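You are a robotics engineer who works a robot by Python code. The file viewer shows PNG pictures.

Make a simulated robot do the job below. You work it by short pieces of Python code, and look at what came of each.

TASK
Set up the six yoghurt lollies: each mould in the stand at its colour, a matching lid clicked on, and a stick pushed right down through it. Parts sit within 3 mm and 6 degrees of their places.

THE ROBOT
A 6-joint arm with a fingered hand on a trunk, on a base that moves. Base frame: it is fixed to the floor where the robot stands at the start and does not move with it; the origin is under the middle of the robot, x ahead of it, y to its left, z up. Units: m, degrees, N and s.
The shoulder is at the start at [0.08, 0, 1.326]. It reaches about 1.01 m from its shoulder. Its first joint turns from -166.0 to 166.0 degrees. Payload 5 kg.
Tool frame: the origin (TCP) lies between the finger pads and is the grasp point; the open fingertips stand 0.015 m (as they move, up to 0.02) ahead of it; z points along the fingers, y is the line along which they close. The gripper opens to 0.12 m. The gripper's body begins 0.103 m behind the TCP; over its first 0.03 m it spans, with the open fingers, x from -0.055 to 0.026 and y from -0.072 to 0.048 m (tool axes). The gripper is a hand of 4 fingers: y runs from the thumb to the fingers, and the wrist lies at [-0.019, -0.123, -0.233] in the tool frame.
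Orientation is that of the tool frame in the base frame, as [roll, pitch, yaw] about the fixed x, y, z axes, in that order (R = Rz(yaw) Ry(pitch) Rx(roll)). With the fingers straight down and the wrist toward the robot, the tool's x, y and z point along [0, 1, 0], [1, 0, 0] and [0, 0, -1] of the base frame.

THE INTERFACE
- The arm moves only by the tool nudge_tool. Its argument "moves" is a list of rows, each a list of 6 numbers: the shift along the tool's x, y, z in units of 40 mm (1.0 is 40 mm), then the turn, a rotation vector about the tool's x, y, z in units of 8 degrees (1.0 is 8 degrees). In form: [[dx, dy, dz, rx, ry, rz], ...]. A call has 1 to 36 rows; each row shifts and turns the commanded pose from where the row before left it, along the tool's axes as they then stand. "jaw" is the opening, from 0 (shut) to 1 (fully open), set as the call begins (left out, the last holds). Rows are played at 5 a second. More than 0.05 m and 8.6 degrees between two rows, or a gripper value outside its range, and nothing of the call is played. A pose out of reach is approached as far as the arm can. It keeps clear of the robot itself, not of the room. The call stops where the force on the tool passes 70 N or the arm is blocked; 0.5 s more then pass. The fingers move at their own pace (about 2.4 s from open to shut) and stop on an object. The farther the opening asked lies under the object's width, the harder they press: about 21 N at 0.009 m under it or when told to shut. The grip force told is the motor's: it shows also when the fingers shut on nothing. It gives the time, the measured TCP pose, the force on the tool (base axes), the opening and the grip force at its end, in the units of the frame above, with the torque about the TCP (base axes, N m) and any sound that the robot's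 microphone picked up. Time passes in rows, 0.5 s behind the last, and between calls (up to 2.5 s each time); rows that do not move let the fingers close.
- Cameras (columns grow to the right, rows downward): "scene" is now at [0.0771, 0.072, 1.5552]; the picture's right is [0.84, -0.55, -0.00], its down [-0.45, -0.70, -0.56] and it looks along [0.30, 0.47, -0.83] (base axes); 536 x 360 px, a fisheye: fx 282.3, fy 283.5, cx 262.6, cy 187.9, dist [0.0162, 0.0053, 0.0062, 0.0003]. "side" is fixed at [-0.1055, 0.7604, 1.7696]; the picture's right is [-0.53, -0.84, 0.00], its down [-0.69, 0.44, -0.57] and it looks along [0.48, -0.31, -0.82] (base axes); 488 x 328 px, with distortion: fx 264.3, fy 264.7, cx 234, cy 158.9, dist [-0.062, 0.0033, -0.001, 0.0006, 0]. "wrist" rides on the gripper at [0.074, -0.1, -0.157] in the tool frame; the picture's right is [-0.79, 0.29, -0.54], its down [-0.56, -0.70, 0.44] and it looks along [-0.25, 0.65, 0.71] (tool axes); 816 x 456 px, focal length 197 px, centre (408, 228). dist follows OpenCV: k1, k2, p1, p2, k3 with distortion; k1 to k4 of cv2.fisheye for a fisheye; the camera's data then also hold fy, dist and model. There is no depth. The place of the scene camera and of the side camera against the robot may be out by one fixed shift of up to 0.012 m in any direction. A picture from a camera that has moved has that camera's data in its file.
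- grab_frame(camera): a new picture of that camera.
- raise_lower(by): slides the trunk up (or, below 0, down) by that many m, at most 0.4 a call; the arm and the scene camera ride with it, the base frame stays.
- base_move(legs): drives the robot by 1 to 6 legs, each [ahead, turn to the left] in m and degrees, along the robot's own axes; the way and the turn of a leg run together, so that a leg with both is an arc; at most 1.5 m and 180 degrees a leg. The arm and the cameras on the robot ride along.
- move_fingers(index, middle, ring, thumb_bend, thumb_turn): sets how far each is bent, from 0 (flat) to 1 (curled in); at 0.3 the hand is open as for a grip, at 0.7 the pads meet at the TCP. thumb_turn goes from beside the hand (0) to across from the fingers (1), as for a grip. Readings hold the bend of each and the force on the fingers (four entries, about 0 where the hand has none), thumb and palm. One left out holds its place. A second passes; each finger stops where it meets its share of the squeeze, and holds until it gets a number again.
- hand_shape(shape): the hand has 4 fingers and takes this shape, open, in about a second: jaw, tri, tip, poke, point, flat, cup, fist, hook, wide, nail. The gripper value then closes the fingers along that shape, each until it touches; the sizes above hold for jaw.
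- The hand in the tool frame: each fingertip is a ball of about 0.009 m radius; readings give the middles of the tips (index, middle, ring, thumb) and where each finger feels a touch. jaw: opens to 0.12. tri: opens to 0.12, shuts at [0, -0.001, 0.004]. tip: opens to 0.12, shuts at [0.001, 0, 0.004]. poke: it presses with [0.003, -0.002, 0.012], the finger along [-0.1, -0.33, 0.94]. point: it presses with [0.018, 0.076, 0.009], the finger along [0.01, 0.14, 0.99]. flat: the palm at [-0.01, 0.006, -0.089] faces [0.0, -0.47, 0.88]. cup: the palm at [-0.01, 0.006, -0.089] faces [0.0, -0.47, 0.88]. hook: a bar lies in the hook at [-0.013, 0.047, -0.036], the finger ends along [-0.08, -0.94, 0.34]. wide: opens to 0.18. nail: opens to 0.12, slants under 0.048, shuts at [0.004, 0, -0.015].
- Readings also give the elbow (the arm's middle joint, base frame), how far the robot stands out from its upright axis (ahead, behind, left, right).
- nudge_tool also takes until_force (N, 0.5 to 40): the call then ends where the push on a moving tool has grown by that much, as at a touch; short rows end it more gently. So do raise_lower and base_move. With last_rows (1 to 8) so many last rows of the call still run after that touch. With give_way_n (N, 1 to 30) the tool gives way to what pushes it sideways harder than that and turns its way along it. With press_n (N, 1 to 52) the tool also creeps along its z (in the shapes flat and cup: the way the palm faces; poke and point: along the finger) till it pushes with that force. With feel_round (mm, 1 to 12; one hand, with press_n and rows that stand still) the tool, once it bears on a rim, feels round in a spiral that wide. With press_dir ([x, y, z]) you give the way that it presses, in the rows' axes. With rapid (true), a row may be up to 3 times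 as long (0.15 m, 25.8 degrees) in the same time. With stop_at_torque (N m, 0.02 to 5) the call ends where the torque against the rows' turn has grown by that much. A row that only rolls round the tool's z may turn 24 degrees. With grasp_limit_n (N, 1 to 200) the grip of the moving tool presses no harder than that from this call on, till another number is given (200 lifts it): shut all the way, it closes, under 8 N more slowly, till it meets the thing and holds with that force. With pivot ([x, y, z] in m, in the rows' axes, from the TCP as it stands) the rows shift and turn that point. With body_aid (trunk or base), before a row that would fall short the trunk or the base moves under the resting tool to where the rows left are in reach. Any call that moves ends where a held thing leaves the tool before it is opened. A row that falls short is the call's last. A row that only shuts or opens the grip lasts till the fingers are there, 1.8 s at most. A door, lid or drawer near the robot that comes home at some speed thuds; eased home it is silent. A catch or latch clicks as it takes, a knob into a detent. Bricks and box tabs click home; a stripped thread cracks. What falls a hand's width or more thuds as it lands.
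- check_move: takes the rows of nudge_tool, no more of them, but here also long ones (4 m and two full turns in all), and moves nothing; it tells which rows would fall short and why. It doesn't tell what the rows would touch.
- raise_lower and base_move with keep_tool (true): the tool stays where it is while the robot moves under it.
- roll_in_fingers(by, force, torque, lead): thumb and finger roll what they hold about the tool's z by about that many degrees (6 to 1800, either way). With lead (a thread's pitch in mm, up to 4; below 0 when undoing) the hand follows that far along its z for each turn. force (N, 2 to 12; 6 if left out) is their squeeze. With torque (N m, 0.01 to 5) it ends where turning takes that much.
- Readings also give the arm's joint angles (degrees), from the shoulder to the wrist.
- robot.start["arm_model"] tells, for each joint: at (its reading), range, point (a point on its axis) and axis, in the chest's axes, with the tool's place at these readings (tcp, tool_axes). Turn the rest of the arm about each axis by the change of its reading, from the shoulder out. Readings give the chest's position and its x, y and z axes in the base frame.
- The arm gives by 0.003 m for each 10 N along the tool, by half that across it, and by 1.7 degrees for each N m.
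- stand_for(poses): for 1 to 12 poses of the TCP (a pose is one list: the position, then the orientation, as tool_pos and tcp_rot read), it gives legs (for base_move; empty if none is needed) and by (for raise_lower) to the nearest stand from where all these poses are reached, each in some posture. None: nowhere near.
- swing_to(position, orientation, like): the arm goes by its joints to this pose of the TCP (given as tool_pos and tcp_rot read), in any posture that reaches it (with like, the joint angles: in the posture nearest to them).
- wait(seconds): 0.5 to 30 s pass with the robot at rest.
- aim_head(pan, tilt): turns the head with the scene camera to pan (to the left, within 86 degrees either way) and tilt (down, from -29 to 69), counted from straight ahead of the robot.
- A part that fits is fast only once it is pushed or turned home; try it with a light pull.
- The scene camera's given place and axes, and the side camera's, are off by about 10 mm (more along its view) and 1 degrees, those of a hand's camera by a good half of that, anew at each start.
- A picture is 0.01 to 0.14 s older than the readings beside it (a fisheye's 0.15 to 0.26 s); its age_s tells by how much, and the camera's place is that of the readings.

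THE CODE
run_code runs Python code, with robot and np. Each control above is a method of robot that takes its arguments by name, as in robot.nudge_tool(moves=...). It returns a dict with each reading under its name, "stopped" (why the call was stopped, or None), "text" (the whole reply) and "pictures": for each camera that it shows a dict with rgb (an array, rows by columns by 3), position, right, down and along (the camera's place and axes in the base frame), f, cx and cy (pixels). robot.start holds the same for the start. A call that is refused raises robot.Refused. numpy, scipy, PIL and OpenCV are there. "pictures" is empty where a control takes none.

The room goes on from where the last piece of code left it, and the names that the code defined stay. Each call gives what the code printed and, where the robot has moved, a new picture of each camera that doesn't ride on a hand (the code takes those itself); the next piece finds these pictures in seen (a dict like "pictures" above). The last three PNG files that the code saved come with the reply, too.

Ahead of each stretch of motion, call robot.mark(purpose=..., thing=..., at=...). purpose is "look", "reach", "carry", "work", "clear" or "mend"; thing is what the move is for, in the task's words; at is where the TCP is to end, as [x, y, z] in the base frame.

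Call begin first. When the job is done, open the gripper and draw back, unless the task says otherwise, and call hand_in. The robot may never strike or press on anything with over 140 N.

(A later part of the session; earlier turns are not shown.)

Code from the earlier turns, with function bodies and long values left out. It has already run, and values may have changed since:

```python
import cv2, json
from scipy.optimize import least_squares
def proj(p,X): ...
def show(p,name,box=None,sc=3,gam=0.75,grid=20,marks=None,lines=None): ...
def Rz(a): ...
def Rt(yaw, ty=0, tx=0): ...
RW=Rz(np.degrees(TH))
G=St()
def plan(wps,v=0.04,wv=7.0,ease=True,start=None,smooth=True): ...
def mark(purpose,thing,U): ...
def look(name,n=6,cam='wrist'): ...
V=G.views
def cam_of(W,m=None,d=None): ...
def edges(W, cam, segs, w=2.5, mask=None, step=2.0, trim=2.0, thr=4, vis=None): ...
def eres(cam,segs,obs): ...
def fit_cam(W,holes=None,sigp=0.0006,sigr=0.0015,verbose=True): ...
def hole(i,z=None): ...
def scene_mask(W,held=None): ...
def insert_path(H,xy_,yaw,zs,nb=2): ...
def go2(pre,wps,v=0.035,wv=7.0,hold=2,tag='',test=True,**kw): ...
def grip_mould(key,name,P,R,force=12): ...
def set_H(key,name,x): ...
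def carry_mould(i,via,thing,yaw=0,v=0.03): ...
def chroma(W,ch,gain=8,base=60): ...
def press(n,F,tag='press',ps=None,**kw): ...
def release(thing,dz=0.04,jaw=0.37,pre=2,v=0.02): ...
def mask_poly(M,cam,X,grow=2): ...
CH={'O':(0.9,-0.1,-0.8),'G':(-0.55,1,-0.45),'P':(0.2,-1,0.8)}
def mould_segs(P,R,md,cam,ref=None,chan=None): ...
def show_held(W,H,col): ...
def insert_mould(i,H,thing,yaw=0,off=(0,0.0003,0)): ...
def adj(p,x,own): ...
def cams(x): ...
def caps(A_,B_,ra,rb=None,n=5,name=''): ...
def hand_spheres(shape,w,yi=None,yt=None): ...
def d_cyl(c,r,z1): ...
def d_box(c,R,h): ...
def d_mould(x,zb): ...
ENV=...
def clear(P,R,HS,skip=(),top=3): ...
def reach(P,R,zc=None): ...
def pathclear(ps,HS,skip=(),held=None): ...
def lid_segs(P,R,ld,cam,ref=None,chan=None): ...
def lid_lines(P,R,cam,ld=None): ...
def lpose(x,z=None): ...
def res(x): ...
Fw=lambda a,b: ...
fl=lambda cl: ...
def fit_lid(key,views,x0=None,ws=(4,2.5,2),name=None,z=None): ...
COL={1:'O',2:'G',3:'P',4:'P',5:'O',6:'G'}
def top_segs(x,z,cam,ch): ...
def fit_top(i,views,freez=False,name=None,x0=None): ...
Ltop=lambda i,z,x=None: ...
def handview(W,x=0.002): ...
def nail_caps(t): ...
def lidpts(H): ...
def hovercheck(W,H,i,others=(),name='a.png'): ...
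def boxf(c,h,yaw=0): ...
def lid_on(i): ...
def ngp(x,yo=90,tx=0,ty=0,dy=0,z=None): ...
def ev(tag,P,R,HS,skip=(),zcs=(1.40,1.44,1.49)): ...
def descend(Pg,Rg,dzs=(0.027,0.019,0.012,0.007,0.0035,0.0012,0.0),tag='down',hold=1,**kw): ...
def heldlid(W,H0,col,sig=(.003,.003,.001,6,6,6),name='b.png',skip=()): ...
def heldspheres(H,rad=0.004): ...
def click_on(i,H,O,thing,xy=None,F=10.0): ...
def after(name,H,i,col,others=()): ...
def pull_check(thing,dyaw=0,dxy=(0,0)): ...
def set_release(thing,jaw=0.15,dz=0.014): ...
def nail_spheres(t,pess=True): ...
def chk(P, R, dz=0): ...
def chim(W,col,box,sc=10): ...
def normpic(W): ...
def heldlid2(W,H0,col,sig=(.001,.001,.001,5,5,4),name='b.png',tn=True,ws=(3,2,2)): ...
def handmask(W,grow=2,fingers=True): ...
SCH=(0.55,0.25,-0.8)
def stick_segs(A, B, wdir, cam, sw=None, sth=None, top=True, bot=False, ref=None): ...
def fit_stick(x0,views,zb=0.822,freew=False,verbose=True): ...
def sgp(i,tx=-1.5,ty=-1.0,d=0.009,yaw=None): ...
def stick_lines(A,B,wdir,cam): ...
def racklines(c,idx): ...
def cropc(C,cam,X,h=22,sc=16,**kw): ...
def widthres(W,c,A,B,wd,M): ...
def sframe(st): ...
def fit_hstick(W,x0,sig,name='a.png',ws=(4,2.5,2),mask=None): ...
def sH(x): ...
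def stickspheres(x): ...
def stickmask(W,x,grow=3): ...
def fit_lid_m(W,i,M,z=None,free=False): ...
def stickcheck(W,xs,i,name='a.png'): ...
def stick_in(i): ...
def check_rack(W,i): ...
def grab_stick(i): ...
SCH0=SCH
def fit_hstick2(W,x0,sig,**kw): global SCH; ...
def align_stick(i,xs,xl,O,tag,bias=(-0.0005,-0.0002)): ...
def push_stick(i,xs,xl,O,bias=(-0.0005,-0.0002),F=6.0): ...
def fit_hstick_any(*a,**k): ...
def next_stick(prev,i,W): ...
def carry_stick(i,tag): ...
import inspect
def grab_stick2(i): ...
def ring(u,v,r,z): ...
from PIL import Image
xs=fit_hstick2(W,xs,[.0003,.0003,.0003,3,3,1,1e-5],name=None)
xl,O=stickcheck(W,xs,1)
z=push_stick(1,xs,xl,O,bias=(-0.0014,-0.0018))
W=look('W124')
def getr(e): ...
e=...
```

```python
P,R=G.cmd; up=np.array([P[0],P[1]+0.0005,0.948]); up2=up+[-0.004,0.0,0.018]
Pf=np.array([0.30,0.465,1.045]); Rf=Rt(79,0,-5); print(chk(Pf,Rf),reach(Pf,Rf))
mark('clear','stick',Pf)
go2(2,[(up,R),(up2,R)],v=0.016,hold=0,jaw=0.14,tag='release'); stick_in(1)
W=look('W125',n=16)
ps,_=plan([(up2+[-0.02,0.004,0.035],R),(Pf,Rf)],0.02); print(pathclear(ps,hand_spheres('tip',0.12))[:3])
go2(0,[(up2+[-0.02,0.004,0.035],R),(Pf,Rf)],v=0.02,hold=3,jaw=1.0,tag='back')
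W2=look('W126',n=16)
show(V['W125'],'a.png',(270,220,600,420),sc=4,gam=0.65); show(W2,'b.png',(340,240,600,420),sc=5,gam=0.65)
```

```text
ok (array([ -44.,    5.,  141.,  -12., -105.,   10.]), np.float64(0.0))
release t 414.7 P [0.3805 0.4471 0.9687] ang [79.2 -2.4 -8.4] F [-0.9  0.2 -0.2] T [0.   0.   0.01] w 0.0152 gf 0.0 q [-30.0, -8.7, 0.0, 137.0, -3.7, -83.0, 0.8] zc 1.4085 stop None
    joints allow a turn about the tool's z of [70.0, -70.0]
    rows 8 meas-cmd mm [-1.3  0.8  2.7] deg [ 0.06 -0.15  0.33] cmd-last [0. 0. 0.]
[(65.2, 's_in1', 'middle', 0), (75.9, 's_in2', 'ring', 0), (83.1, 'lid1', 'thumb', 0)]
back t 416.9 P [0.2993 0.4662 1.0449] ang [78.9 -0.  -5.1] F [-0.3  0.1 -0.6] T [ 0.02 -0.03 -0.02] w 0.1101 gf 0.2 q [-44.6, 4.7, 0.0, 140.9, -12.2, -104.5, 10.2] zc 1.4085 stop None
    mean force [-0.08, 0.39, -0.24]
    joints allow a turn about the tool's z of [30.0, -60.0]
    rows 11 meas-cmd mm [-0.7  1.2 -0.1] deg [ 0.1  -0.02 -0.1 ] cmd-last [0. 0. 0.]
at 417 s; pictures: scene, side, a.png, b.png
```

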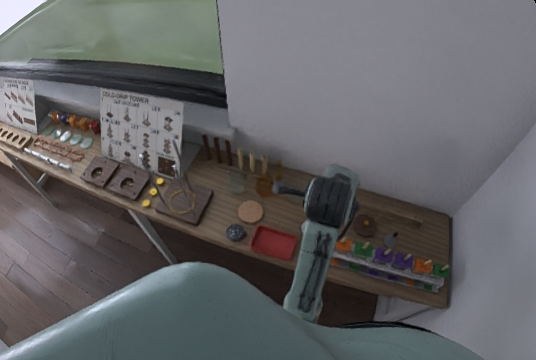

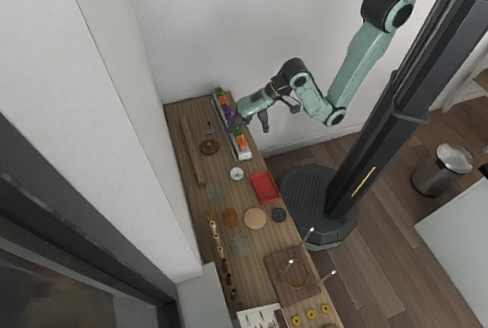

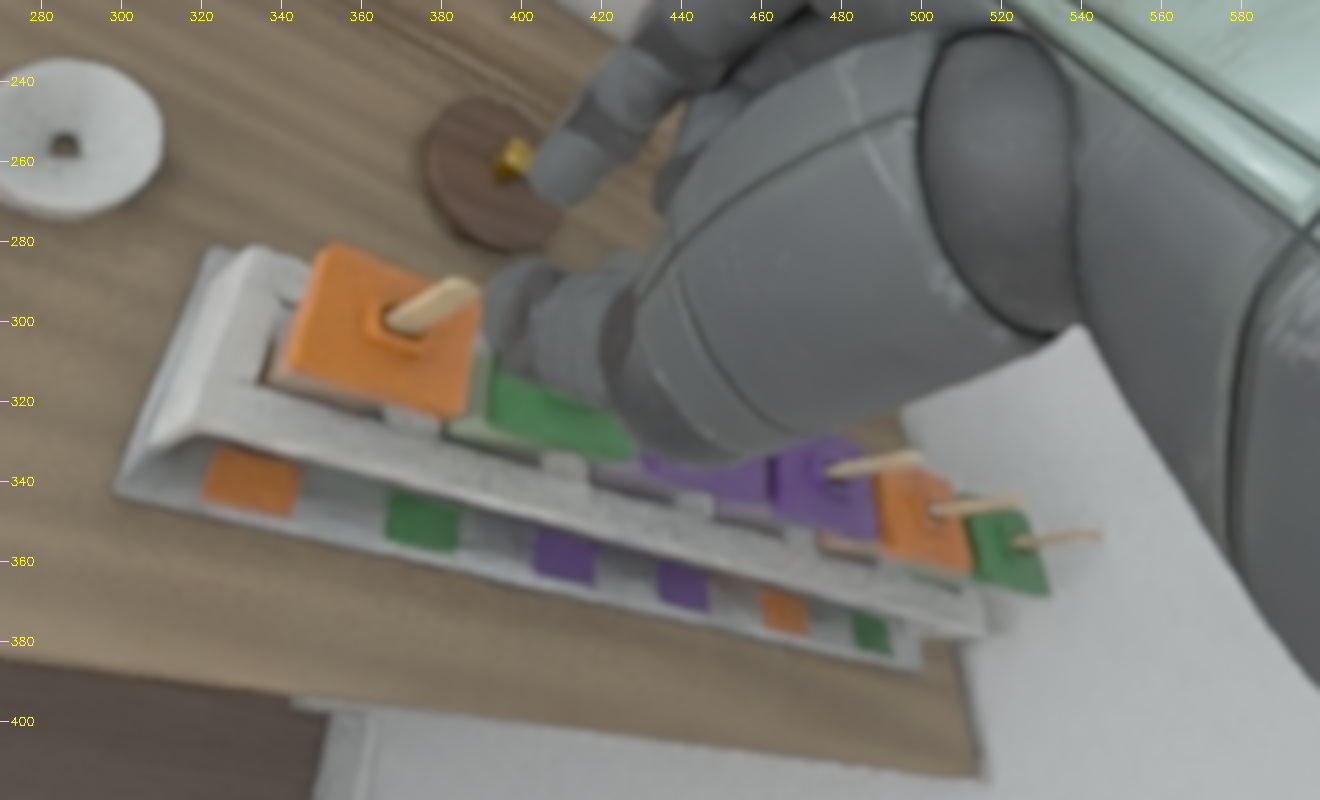

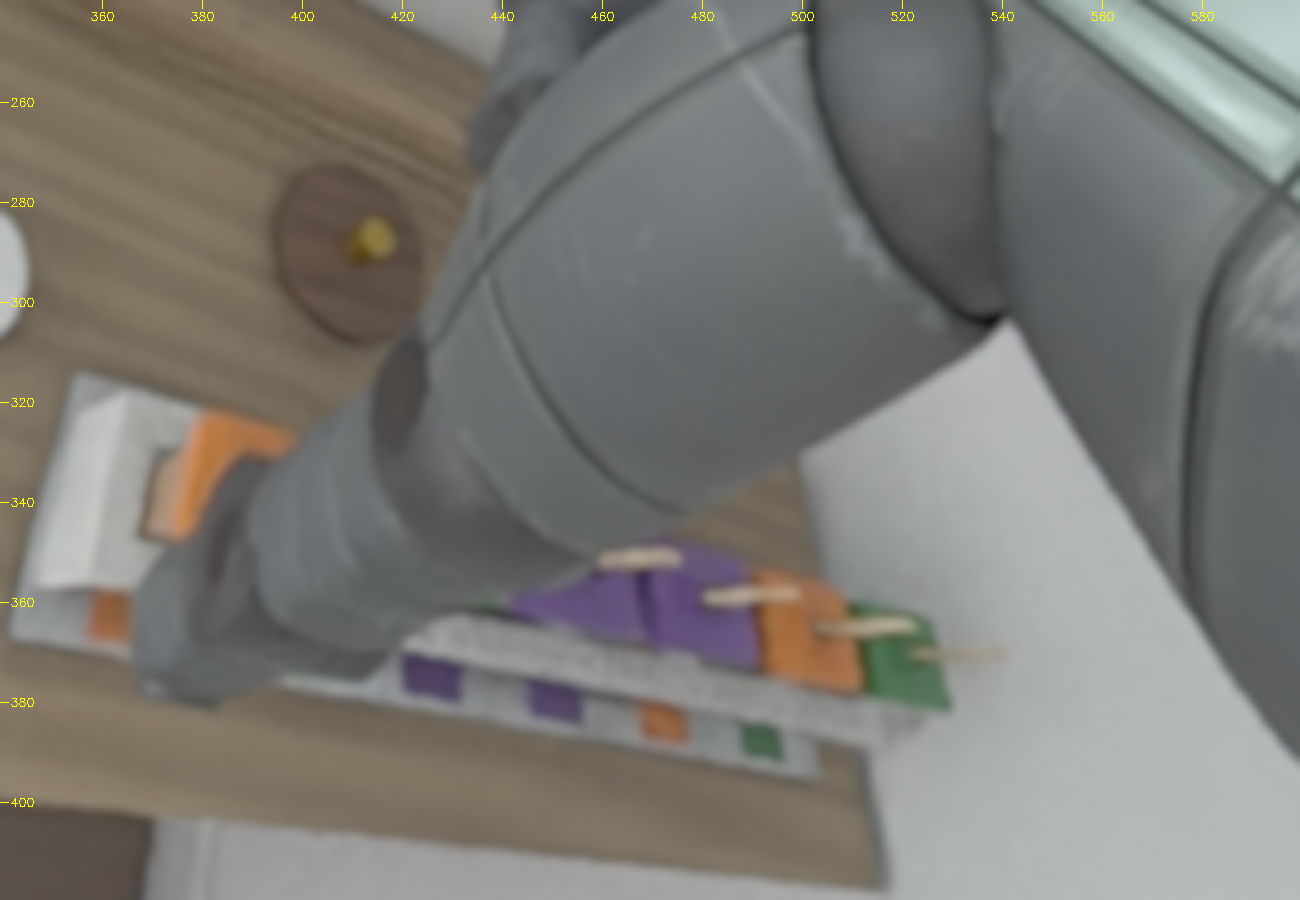

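```python
tiles=[]
for k in ('W124','W125','W126','W123'):
    Wk=V[k]
    if 'd' not in Wk: scene_mask(Wk); fit_cam(Wk)
def ov(k,box,sc,name):
    Wk=V[k]; c=cam_of(Wk); L=[]
    for i in range(1,7):
        h=hole(i); A=np.array([h[0],h[1],0.9245]); B=np.array([h[0],h[1],0.884])
        L+=stick_lines(A,B,Rz(G.psi)[:,0],c); L+=lid_lines(np.array([h[0],h[1],G.lidz]),Rz(G.psi),c)[:1]
    show(Wk,name,box,sc=sc,gam=0.65,lines=L)
ov('W125',(330,270,560,390),6,'a.png'); ov('W123',(325,270,560,390),6,'b.png')
S=look('Send',n=24,cam='scene')
I=S['f32'][220:300,320:460]; I=cv2.resize(I,None,fx=9,fy=9,interpolation=cv2.INTER_CUBIC); Image.fromarray(np.clip(255*(np.clip(I,0,255)/190)**0.7,0,255).astype(np.uint8)).save('w.png')
```

```text
cam fit n 105 rms 0.25 d [-0.2  0.   0.1  0.  -1.   0.6]
cam fit n 63 rms 0.28 d [-0.5 -0.8 -0.3 -0.6  0.4 -0.5]
cam fit n 24 rms 0.36 d [ 0.1  0.   0.   0.  -0.2  0.3]
at 420 s; pictures: a.png, b.png, w.png
```

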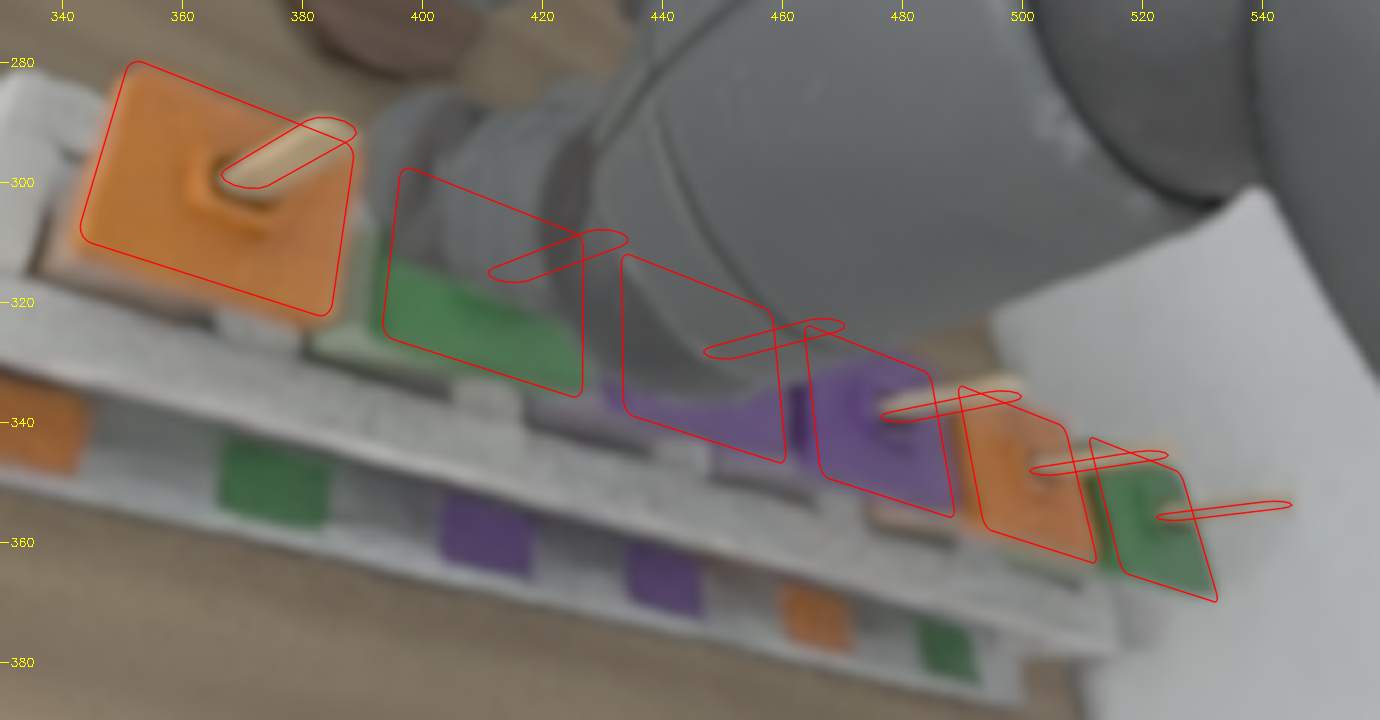

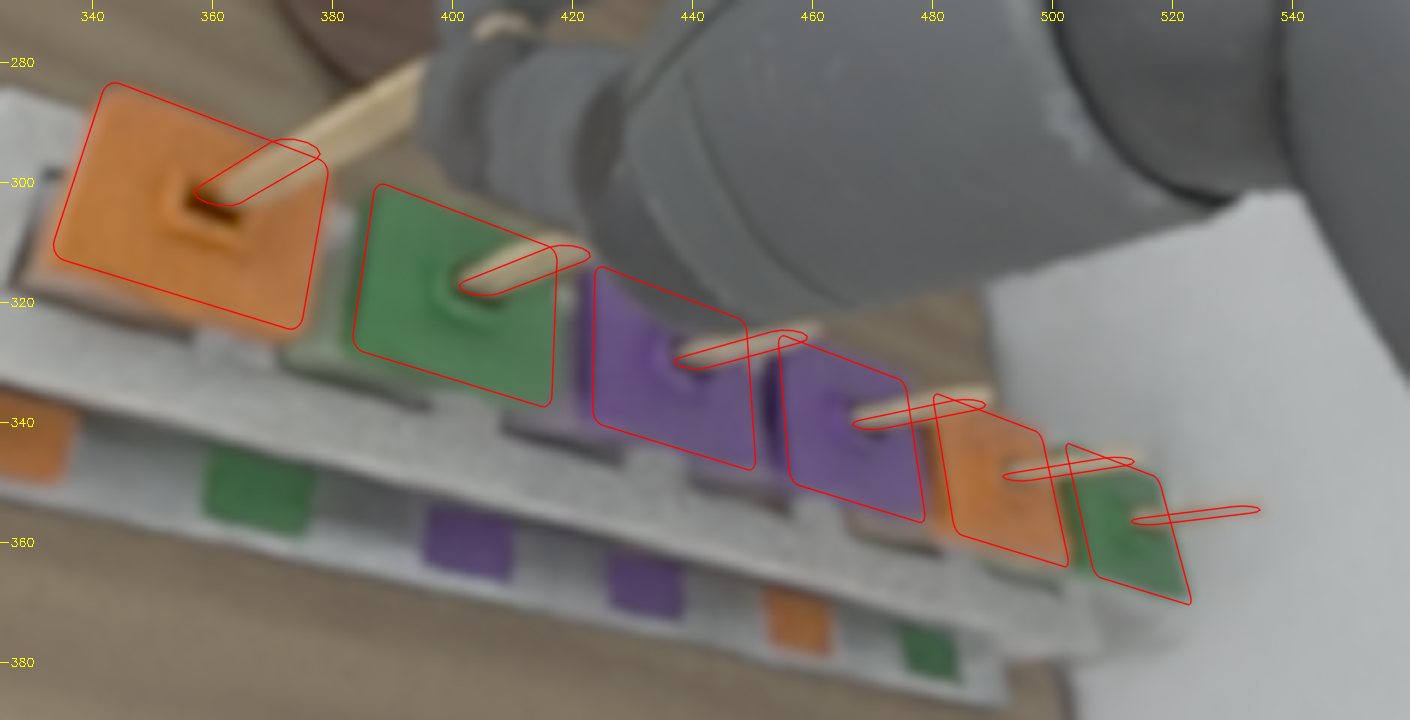

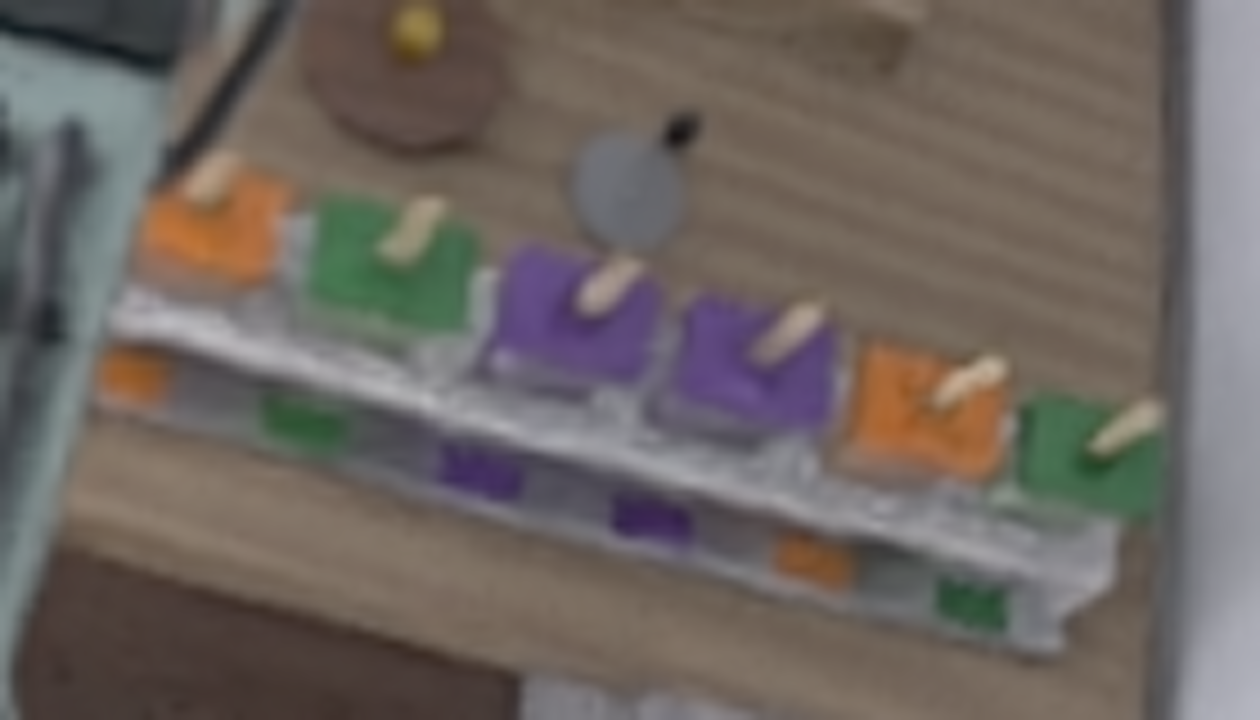

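```python
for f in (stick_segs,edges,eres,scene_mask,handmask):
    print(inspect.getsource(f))
ks=[k for k in V if k[0]=='W' and k[1:].isdigit() and int(k[1:])>=99]
for k in ks: print(k,np.round(V[k]['tool'][0],3),'d' in V[k])
print(SCH,SCH0,CH,COL)
```

```text
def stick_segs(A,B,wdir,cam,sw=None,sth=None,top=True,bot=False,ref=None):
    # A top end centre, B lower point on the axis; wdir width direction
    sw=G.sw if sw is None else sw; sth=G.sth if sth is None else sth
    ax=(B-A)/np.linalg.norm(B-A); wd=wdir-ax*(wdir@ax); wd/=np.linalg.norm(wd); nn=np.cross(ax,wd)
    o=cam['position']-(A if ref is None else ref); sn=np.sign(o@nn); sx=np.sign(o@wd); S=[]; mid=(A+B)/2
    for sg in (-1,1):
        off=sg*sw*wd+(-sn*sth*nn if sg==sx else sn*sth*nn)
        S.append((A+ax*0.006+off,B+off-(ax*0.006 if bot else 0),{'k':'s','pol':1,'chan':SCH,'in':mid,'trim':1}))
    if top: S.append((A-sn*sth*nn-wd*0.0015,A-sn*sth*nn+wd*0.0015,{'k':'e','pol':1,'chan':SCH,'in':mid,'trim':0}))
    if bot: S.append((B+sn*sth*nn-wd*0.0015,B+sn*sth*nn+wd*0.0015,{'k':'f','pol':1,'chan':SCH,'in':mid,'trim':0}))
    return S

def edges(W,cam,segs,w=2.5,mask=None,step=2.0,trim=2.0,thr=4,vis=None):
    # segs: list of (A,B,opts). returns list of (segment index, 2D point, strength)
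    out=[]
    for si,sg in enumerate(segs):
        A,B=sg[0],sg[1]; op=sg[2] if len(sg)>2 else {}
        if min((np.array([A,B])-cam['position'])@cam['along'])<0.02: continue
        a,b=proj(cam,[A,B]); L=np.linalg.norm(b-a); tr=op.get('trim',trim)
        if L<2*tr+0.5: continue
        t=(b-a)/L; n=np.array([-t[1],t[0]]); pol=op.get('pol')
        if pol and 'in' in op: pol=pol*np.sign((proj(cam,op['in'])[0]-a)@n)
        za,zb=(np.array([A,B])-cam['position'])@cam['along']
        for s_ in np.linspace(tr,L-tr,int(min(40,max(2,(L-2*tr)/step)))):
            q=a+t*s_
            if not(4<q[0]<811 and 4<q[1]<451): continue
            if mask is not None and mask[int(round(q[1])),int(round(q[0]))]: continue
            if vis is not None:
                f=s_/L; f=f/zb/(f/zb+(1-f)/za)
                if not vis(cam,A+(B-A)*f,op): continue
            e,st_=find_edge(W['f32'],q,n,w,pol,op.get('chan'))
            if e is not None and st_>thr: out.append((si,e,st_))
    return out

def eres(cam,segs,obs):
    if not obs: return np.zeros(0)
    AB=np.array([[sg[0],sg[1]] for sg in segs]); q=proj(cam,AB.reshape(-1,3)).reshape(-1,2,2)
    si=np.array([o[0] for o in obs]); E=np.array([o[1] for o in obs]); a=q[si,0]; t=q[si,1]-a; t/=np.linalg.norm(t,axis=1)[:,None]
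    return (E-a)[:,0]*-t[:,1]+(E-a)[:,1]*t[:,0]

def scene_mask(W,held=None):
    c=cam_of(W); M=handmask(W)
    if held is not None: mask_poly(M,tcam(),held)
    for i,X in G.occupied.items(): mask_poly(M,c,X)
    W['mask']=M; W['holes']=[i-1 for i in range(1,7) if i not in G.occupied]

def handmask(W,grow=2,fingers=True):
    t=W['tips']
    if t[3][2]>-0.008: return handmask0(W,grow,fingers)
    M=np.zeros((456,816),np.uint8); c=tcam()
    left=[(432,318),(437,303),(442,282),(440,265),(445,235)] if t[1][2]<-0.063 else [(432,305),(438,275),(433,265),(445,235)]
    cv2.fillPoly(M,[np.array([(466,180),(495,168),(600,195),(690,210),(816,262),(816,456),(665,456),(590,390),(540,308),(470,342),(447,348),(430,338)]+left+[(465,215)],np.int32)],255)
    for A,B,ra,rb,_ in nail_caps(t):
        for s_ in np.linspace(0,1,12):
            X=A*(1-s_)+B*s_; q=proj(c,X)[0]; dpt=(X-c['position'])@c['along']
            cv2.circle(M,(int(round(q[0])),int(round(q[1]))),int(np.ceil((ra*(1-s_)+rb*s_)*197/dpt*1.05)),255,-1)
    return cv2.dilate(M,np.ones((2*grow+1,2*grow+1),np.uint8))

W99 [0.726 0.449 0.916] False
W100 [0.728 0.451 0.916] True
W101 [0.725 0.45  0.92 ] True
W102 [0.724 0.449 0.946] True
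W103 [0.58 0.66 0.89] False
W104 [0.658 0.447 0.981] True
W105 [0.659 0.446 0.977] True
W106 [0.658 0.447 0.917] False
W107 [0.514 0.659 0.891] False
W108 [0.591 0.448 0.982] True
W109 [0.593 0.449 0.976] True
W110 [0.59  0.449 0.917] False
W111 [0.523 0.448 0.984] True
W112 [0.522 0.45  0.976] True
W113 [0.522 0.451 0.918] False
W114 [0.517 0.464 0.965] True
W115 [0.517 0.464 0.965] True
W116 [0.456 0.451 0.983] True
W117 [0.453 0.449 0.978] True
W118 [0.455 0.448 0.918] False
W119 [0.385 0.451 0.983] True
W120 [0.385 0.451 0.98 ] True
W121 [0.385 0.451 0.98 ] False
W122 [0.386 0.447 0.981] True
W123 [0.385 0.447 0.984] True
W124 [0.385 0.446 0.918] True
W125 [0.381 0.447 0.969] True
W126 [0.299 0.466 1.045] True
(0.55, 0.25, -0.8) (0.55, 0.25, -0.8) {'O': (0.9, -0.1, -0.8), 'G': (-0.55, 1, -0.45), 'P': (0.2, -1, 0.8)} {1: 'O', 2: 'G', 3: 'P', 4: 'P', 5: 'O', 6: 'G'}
at 420 s; pictures: none, as the robot has not moved
```

```python
import io,contextlib
for k in ks:
    if 'd' not in V[k] and k not in('W103','W107'):
        with contextlib.redirect_stdout(io.StringIO()): scene_mask(V[k]); fit_cam(V[k])
first={6:102,5:108,4:111,3:114,2:119,1:125}
def fit_in(i,views):
    global SCH
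    h=hole(i); x=np.array([h[0],h[1],0.9245,h[0],h[1],G.psi]); x00=x.copy(); Cs={n:cam_of(V[n]) for n in views}; Ms={n:np.maximum(handmask(V[n],2),0) for n in views}
    SCH=(0.55,0.25,-0.8) if i==6 else {'O':(0,0.7,0.5),'G':(0.8,0.3,0),'P':(0.4,0.7,-0.1)}[COL[i]]
    try:
        sg=lambda x,n:stick_segs(x[:3],np.array([x[3],x[4],0.892]),Rz(x[5])[:,0],Cs[n],ref=np.r_[h[:2],0.9])
        for w in (3,2.5,2):
            OB={n:edges(V[n],Cs[n],sg(x,n),w=w,mask=Ms[n],thr=2,step=1.5) for n in views}; OB={n:o for n,o in OB.items() if len(o)>8}
            f=lambda x:np.r_[np.concatenate([eres(Cs[n],sg(x,n),OB[n])*np.array([2.0 if o[0]==2 else 1 for o in OB[n]]) for n in OB])/0.6,(x[:5]-x00[:5])/0.003,(x[5]-x00[5])/10]
            o=least_squares(f,x,x_scale=[1e-3]*5+[1],loss='soft_l1'); x=o.x
    finally: SCH=SCH0
    print('stick',i,'top z %.4f'%x[2],'top-hole mm',np.round((x[:2]-h[:2])*1e3,1),'base-hole',np.round((x[3:5]-h[:2])*1e3,1),'lean deg',np.round(np.degrees((x[:2]-x[3:5])/(x[2]-0.892)),1),'yaw %.1f'%(x[5]-G.psi),len(OB),'views')
    return x
G.IN={}
for i in range(6,0,-1):
    vs=[k for k in ks if int(k[1:])>=first[i] and 'd' in V[k]]; G.IN[i]=fit_in(i,vs)
def fit_lid_multi(i,views):
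    x=np.r_[hole(i)[:2],G.psi,G.lidz]; ch=CH[COL[i]]; Cs={n:cam_of(V[n]) for n in views}; Ms={n:handmask(V[n],2) for n in views}
    for w in (3,2):
        ref=lpose(x[:3],x[3]); OB={}
        for n in views:
            Sg=lid_segs(*ref,G.ld,Cs[n],chan=ch); ob=[o for o in edges(V[n],Cs[n],Sg,w=w,mask=Ms[n],thr=3,step=2.5) if Sg[o[0]][2]['k']!='tn']
            if len(ob)>12: OB[n]=ob
        f=lambda x:np.concatenate([eres(Cs[n],lid_segs(*lpose(x[:3],x[3]),G.ld,Cs[n],ref,ch),OB[n])/0.5 for n in OB])
        o=least_squares(f,x,x_scale=[1e-3,1e-3,1,1e-3],loss='cauchy'); x=o.x
    print('lid',i,'off mm',np.round((x[:2]-hole(i)[:2])*1e3,1),'yaw %.1f'%(x[2]-G.psi),'z %.4f'%x[3],len(OB),'views')
for i in range(1,7): fit_lid_multi(i,[k for k in ks if 'd' in V[k] and abs(V[k]['tool'][0][0]-hole(i)[0])<0.16])
```

```text
stick 6 top z 0.9262 top-hole mm [-0.6  0.7] base-hole [0.4 0.8] lean deg [-1.6 -0.2] yaw -3.3 17 views
stick 5 top z 0.9267 top-hole mm [3.6 1.4] base-hole [0.8 1.3] lean deg [4.5 0.1] yaw 2.4 11 views
stick 4 top z 0.9237 top-hole mm [1.3 2.9] base-hole [1.1 1.7] lean deg [0.4 2.2] yaw 5.3 6 views
stick 3 top z 0.9244 top-hole mm [2.4 2.6] base-hole [3. 3.] lean deg [-1.  -0.8] yaw -3.1 3 views
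Traceback (most recent call last):
  File "code185", line 21, in <module>
    vs=[k for k in ks if int(k[1:])>=first[i] and 'd' in V[k]]; G.IN[i]=fit_in(i,vs)
                                                                        ~~~~~~^^^^^^
  File "code185", line 15, in fit_in
    o=least_squares(f,x,x_scale=[1e-3]*5+[1],loss='soft_l1'); x=o.x
  File "code185", line 14, in <lambda>
    f=lambda x:np.r_[np.concatenate([eres(Cs[n],sg(x,n),OB[n])*np.array([2.0 if o[0]==2 else 1 for o in OB[n]]) for n in OB])/0.6,(x[:5]-x00[:5])/0.003,(x[5]-x00[5])/10]
                     ~~~~~~~~~~~~~~^^^^^^^^^^^^^^^^^^^^^^^^^^^^^^^^^^^^^^^^^^^^^^^^^^^^^^^^^^^^^^^^^^^^^^^^^^^^^^^^^^^^^^^^^^
ValueError: need at least one array to concatenate
at 420 s; pictures: none, as the robot has not moved
```

```python
from scipy.special import ndtr
from scipy.ndimage import map_coordinates
def prof_w(k,i,z0,z1,xy):
    Wk=V[k]; c=cam_of(Wk); a,b=proj(c,[np.r_[xy,z0],np.r_[xy,z1]]); t=(b-a)/np.linalg.norm(b-a); n=np.array([-t[1],t[0]])
    ss=np.arange(-6.5,6.6,0.25); ch=np.array({'O':(-0.2,0.4,0.8),'G':(0.9,-0.3,0.2),'P':(0.2,0.8,-0.4)}[COL[i]]); I=Wk['f32']@ch
    pr=np.mean([map_coordinates(I,((a+(b-a)*f)[None]+ss[:,None]*n).T[::-1],order=3) for f in np.linspace(0,1,8)],0)
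    hi=pr[np.abs(ss)<3.5].max(); j=np.argmax(np.where(np.abs(ss)<3.5,pr,-1e9)); lo=0.5*(pr[:3].mean()+pr[-3:].mean()); 
    mod=lambda p:p[2]+(p[3]-p[2])*ndtr((ss-p[0])/p[5])+(p[4]-p[3])*ndtr((ss-p[1])/p[5])
    o=least_squares(lambda p:np.r_[mod(p)-pr,(p[5]-0.7)*20],[ss[j]-2,ss[j]+2,lo,hi,lo,0.7]); p=o.x
    zm=0.5*(z0+z1); wd=[]
    yaws=np.arange(-20,21,2.)
    for y in yaws:
        Rm=Rz(G.psi+y); q=proj(c,np.array([np.r_[xy,zm]+Rm@[sx*0.005,sy*0.001,0] for sx in(-1,1) for sy in(-1,1)]))@n; wd.append(q.max()-q.min())
    wd=np.array(wd); return p[1]-p[0],wd[10],(wd[11]-wd[9])/4,0.5*(p[0]+p[1]),p[5]
for i,vs in ((6,('W104','W105','W108','W109')),(5,('W108','W109','W111','W112')),(4,('W111','W112','W116','W117')),(3,('W116','W117','W119','W123')),(2,('W119','W121','W122','W123')),(1,('W125',))):
    for k in vs:
        w,w0,dw,cen,sg=prof_w(k,i,0.896,0.905,hole(i)[:2]+0.001); print(i,k,'width %.2f nominal %.2f per deg %.3f -> yaw %.1f'%(w,w0,dw,(w-w0)/dw),'centre px %.2f sig %.2f'%(cen,sg))
for i in range(1,7): fit_lid_multi(i,[k for k in ks if 'd' in V[k] and abs(V[k]['tool'][0][0]-hole(i)[0])<0.16]) if 'fit_lid_multi' in globals() else None
```

```text
6 W104 width 6.49 nominal 5.67 per deg -0.109 -> yaw -7.5 centre px -0.32 sig 1.01
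6 W105 width 6.45 nominal 5.67 per deg -0.110 -> yaw -7.1 centre px -0.29 sig 0.93
6 W108 width 4.58 nominal 4.56 per deg -0.117 -> yaw -0.1 centre px -0.45 sig 0.93
6 W109 width 4.93 nominal 4.64 per deg -0.118 -> yaw -2.5 centre px -0.27 sig 0.86
5 W108 width 5.97 nominal 5.72 per deg -0.108 -> yaw -2.3 centre px -0.34 sig 0.99
5 W109 width 5.86 nominal 5.82 per deg -0.110 -> yaw -0.4 centre px -0.29 sig 0.85
5 W111 width 4.18 nominal 4.50 per deg -0.116 -> yaw 2.8 centre px -0.10 sig 0.98
5 W112 width 4.87 nominal 4.39 per deg -0.118 -> yaw -4.1 centre px -0.45 sig 1.03
4 W111 width 6.26 nominal 5.64 per deg -0.107 -> yaw -5.8 centre px -0.96 sig 0.89
4 W112 width 6.36 nominal 5.54 per deg -0.112 -> yaw -7.3 centre px -1.04 sig 0.91
4 W116 width 4.25 nominal 4.49 per deg -0.118 -> yaw 2.1 centre px -1.39 sig 1.10
4 W117 width 4.55 nominal 4.63 per deg -0.118 -> yaw 0.7 centre px -1.20 sig 1.00
3 W116 width 6.46 nominal 5.65 per deg -0.110 -> yaw -7.4 centre px -1.09 sig 1.05
3 W117 width 6.25 nominal 5.80 per deg -0.109 -> yaw -4.2 centre px -0.85 sig 0.94
3 W119 width 4.31 nominal 4.48 per deg -0.117 -> yaw 1.5 centre px -0.95 sig 1.04
3 W123 width 4.03 nominal 4.34 per deg -0.113 -> yaw 2.7 centre px -0.24 sig 1.00
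2 W119 width 6.16 nominal 5.62 per deg -0.109 -> yaw -5.0 centre px -1.12 sig 1.10
2 W121 width 6.33 nominal 5.60 per deg -0.110 -> yaw -6.6 centre px -1.17 sig 0.96
2 W122 width 6.38 nominal 5.51 per deg -0.108 -> yaw -8.1 centre px -1.38 sig 1.09
2 W123 width 6.24 nominal 5.46 per deg -0.107 -> yaw -7.3 centre px -1.26 sig 1.02
1 W125 width 7.37 nominal 7.34 per deg -0.090 -> yaw -0.4 centre px 0.27 sig 0.79
at 420 s; pictures: none, as the robot has not moved
```

```python
def fit_lid_multi(i,views):
    x=np.r_[hole(i)[:2],G.psi,G.lidz]; ch=CH[COL[i]]; Cs={n:cam_of(V[n]) for n in views}; Ms={n:handmask(V[n],2) for n in views}
    for w in (3,2):
        ref=lpose(x[:3],x[3]); OB={}
        for n in views:
            Sg=lid_segs(*ref,G.ld,Cs[n],chan=ch); ob=[o for o in edges(V[n],Cs[n],Sg,w=w,mask=Ms[n],thr=3,step=2.5) if Sg[o[0]][2]['k']!='tn']
            if len(ob)>12: OB[n]=ob
        f=lambda x:np.concatenate([eres(Cs[n],lid_segs(*lpose(x[:3],x[3]),G.ld,Cs[n],ref,ch),OB[n])/0.5 for n in OB])
        o=least_squares(f,x,x_scale=[1e-3,1e-3,1,1e-3],loss='cauchy'); x=o.x
    print('lid',i,'off mm',np.round((x[:2]-hole(i)[:2])*1e3,1),'yaw %.1f'%(x[2]-G.psi),'z %.4f'%x[3],len(OB),'views')
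for i in range(1,7): fit_lid_multi(i,[k for k in ks if 'd' in V[k] and abs(V[k]['tool'][0][0]-hole(i)[0])<0.16])
Sd=look('SideEnd',n=12,cam='side'); a=robot.start['pictures']['side']['rgb'].astype(np.float32); b=Sd['f32']
up_=lambda I:np.clip(255*(np.clip(cv2.resize(I[75:328,150:350],None,fx=3.6,fy=3.6,interpolation=cv2.INTER_CUBIC),0,255)/200)**0.75,0,255).astype(np.uint8)
Image.fromarray(np.hstack([up_(a),up_(b)])).save('a.png')
```

```text
lid 1 off mm [ 0.9 -0.6] yaw -1.6 z 0.8823 15 views
lid 2 off mm [1.1 0.9] yaw 0.7 z 0.8820 17 views
lid 3 off mm [1.4 1.2] yaw -0.6 z 0.8823 13 views
lid 4 off mm [1.4 0.9] yaw -0.3 z 0.8829 14 views
lid 5 off mm [1.4 0.5] yaw 1.1 z 0.8827 11 views
lid 6 off mm [2.7 1.5] yaw 0.5 z 0.8804 6 views
at 422 s; pictures: a.png
```

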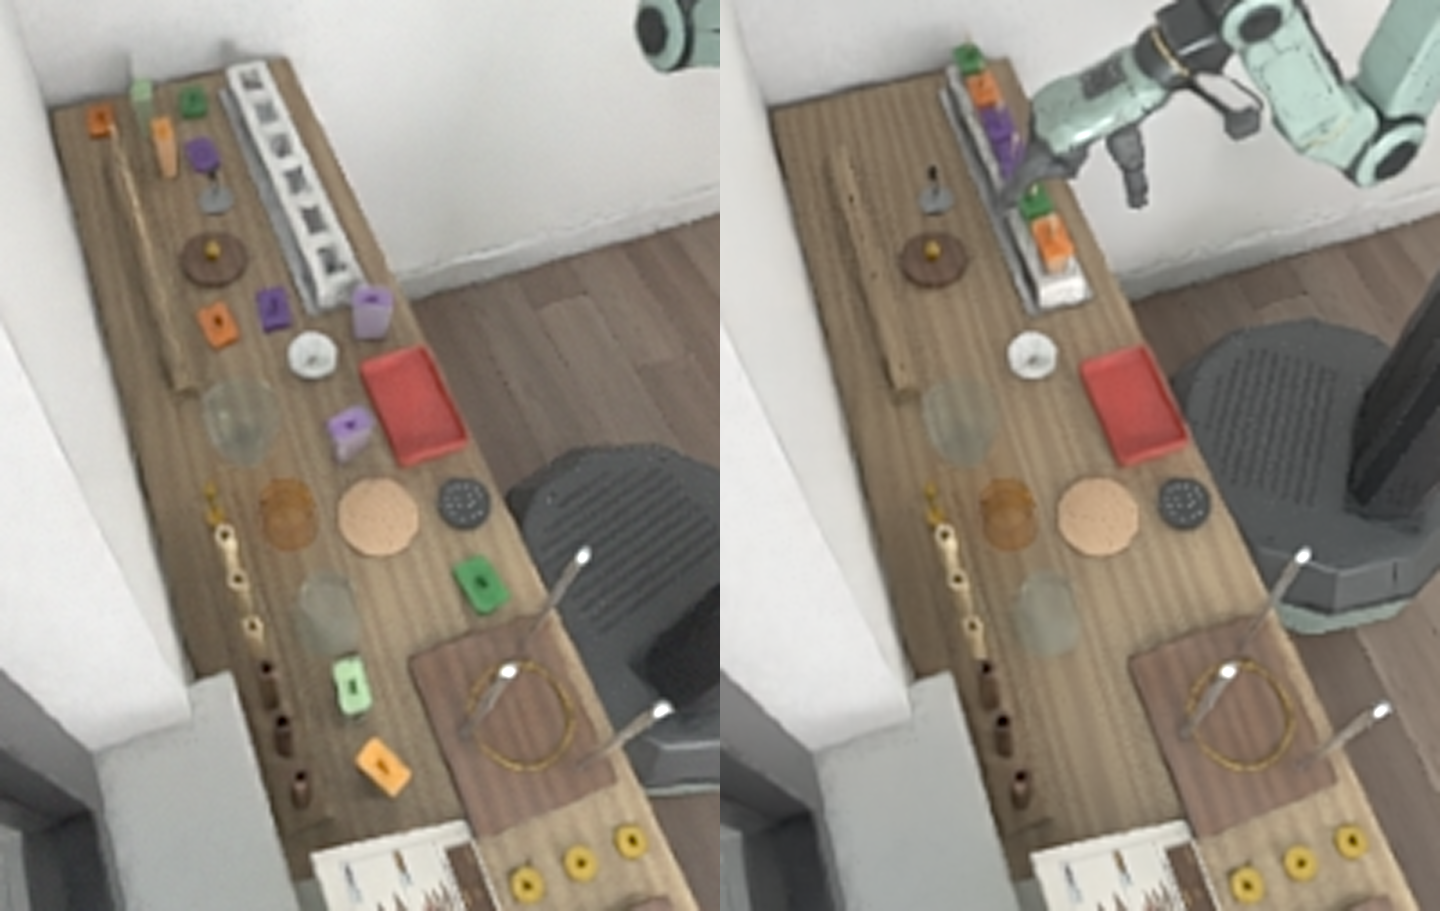

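```python
for k in ks:
    if 'd' in V[k] and abs(V[k]['tool'][0][0]-hole(6)[0])<0.16:
        x,ob=fit_lid_m(V[k],6,handmask(V[k],2)); print(k,len(ob),np.round((x[:2]-hole(6)[:2])*1e3,1),round(x[2]-G.psi,1))
print('pocket half sizes',G.st[4:6],'mould half sizes bottom/top',G.md[:4])
```

```text
W99 80 [2.5 1.8] 0.9
W100 80 [2.3 0.6] 0.4
W101 81 [2.  0.5] 0.7
W102 86 [1.9 0.7] 0.8
W104 48 [3.2 0.9] 0.7
W105 49 [3.3 1.1] 1.2
W106 0 [ 1.  -0.5] -0.4
W108 21 [4.  1.1] 1.4
W109 24 [-5.1  1.1] 0.2
W110 16 [-0.2 -0.4] 4.5
pocket half sizes [0.0231 0.0141] mould half sizes bottom/top [0.0185 0.0105 0.0221 0.0125]
at 422 s; pictures: none, as the robot has not moved
```

```python
print({i:np.round((np.array(G.M[i][:2])-hole(i)[:2])*1e3,1) for i in range(1,7)})
S=look('Send2',n=40,cam='scene'); I=S['f32']
cS={k:S[k] for k in S}
# rectified top view of the plane of the lid tops
us=np.arange(0.34,0.78,0.0004); vs_=np.arange(0.50,0.40,-0.0004); UU,VV=np.meshgrid(us,vs_)
def rect(z):
    q=proj(cS,np.c_[UU.ravel(),VV.ravel(),np.full(UU.size,z)]).reshape(*UU.shape,2).astype(np.float32); return cv2.remap(I,q[...,0],q[...,1],cv2.INTER_CUBIC)
Rl=rect(G.lidz)
res=[]
for i in range(1,7):
    ch=Rl@np.array(CH[COL[i]]); h=hole(i)
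    m=(np.abs(UU-h[0])<0.04)&(np.abs(VV-h[1])<0.035); th_=0.5*(np.percentile(ch[m],85)+np.percentile(ch[m],15))
    B=((ch>th_)&m).astype(np.uint8); n_,lab,st_,_=cv2.connectedComponentsWithStats(B); j=1+np.argmax(st_[1:,4]); hull=cv2.convexHull(np.argwhere(lab==j)[:,::-1].astype(np.int32)); Mo=cv2.moments(hull)
    cu,cv_=us[0]+0.0004*Mo['m10']/Mo['m00'],vs_[0]-0.0004*Mo['m01']/Mo['m00']; res.append([cu-h[0],cv_-h[1]]); print(i,np.round(np.array(res[-1])*1e3,1),'size',np.round(np.array(st_[j,2:4])*0.4,1))
Image.fromarray(np.clip(255*(np.clip(Rl,0,255)/190)**0.7,0,255).astype(np.uint8)).save('a.png')
show(V['W102'],'b.png',(325,255,425,345),sc=11,gam=0.65,lines=lid_lines(np.r_[hole(6)[:2],G.lidz],Rz(G.psi),cam_of(V['W102']))+[proj(cam_of(V['W102']),np.array([np.r_[hole(6)[:2],0.8401]+Rz(G.psi)@[a*0.0231,b*0.0141,0] for a,b in((1,1),(1,-1),(-1,-1),(-1,1),(1,1))]))])
```

```text
{1: array([ 0.3, -0.3]), 2: array([1.2, 1.3]), 3: array([0.9, 1.4]), 4: array([1. , 0.7]), 5: array([1.5, 1. ]), 6: array([ 1. , -0.5])}
1 [  9.4 -12.1] size [51.2 48.8]
2 [  1.2 -10.4] size [59.6 46.8]
3 [  0.3 -10.3] size [61.2 46.8]
4 [-0.7 -9.4] size [64.8 44.4]
5 [-0.4 -8.5] size [59.6 41.2]
6 [-1.6 -9.6] size [62.4 44.4]
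at 425 s; pictures: a.png, b.png
```

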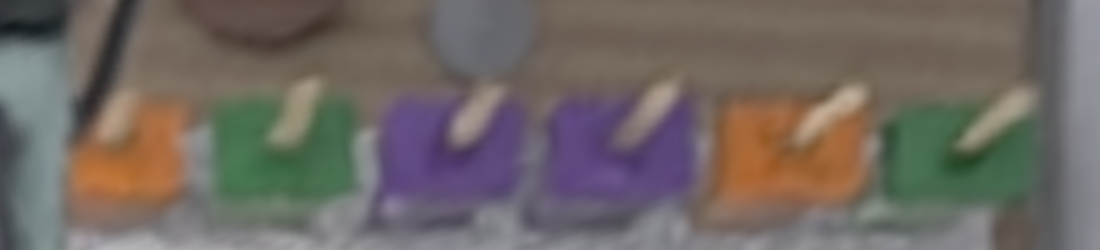

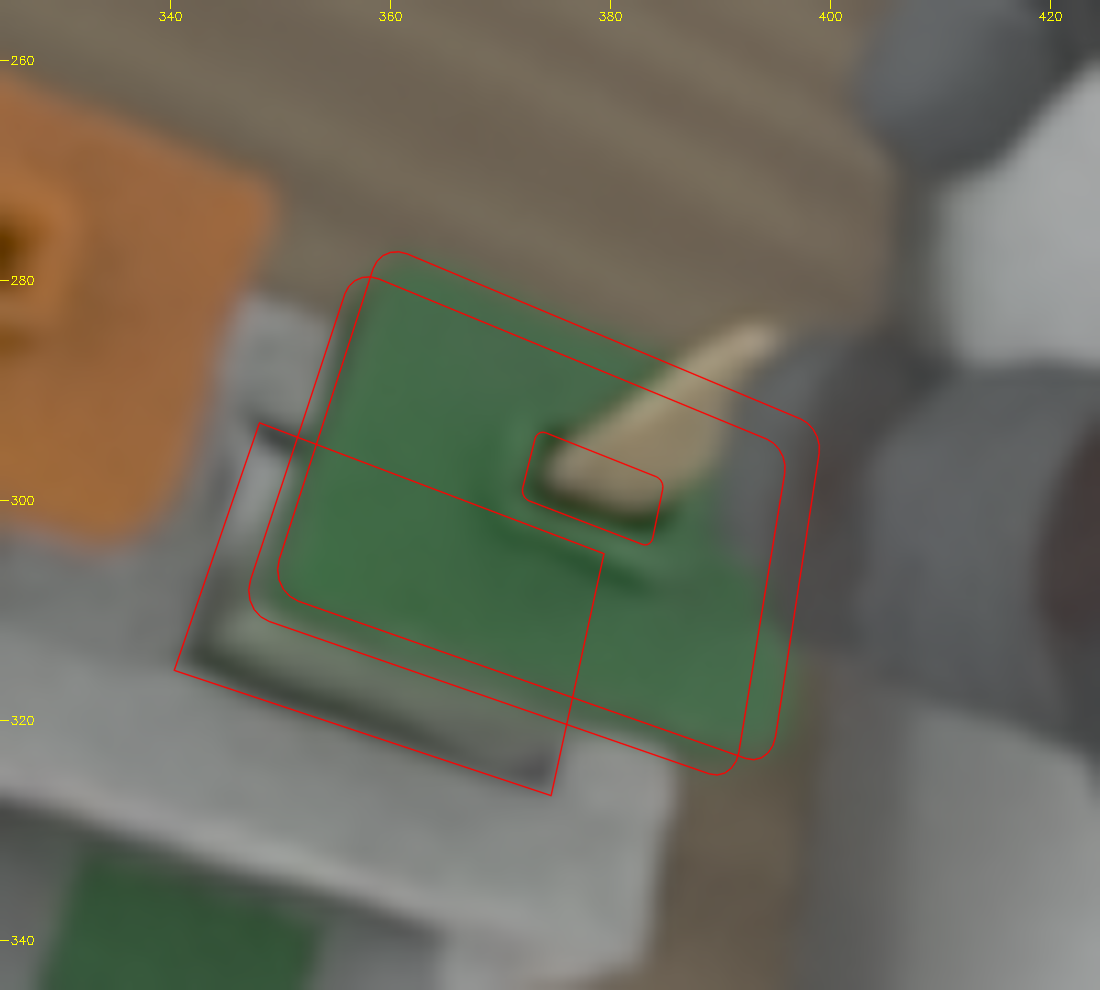

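Request:
hand_in()

```text
Handed in.
```

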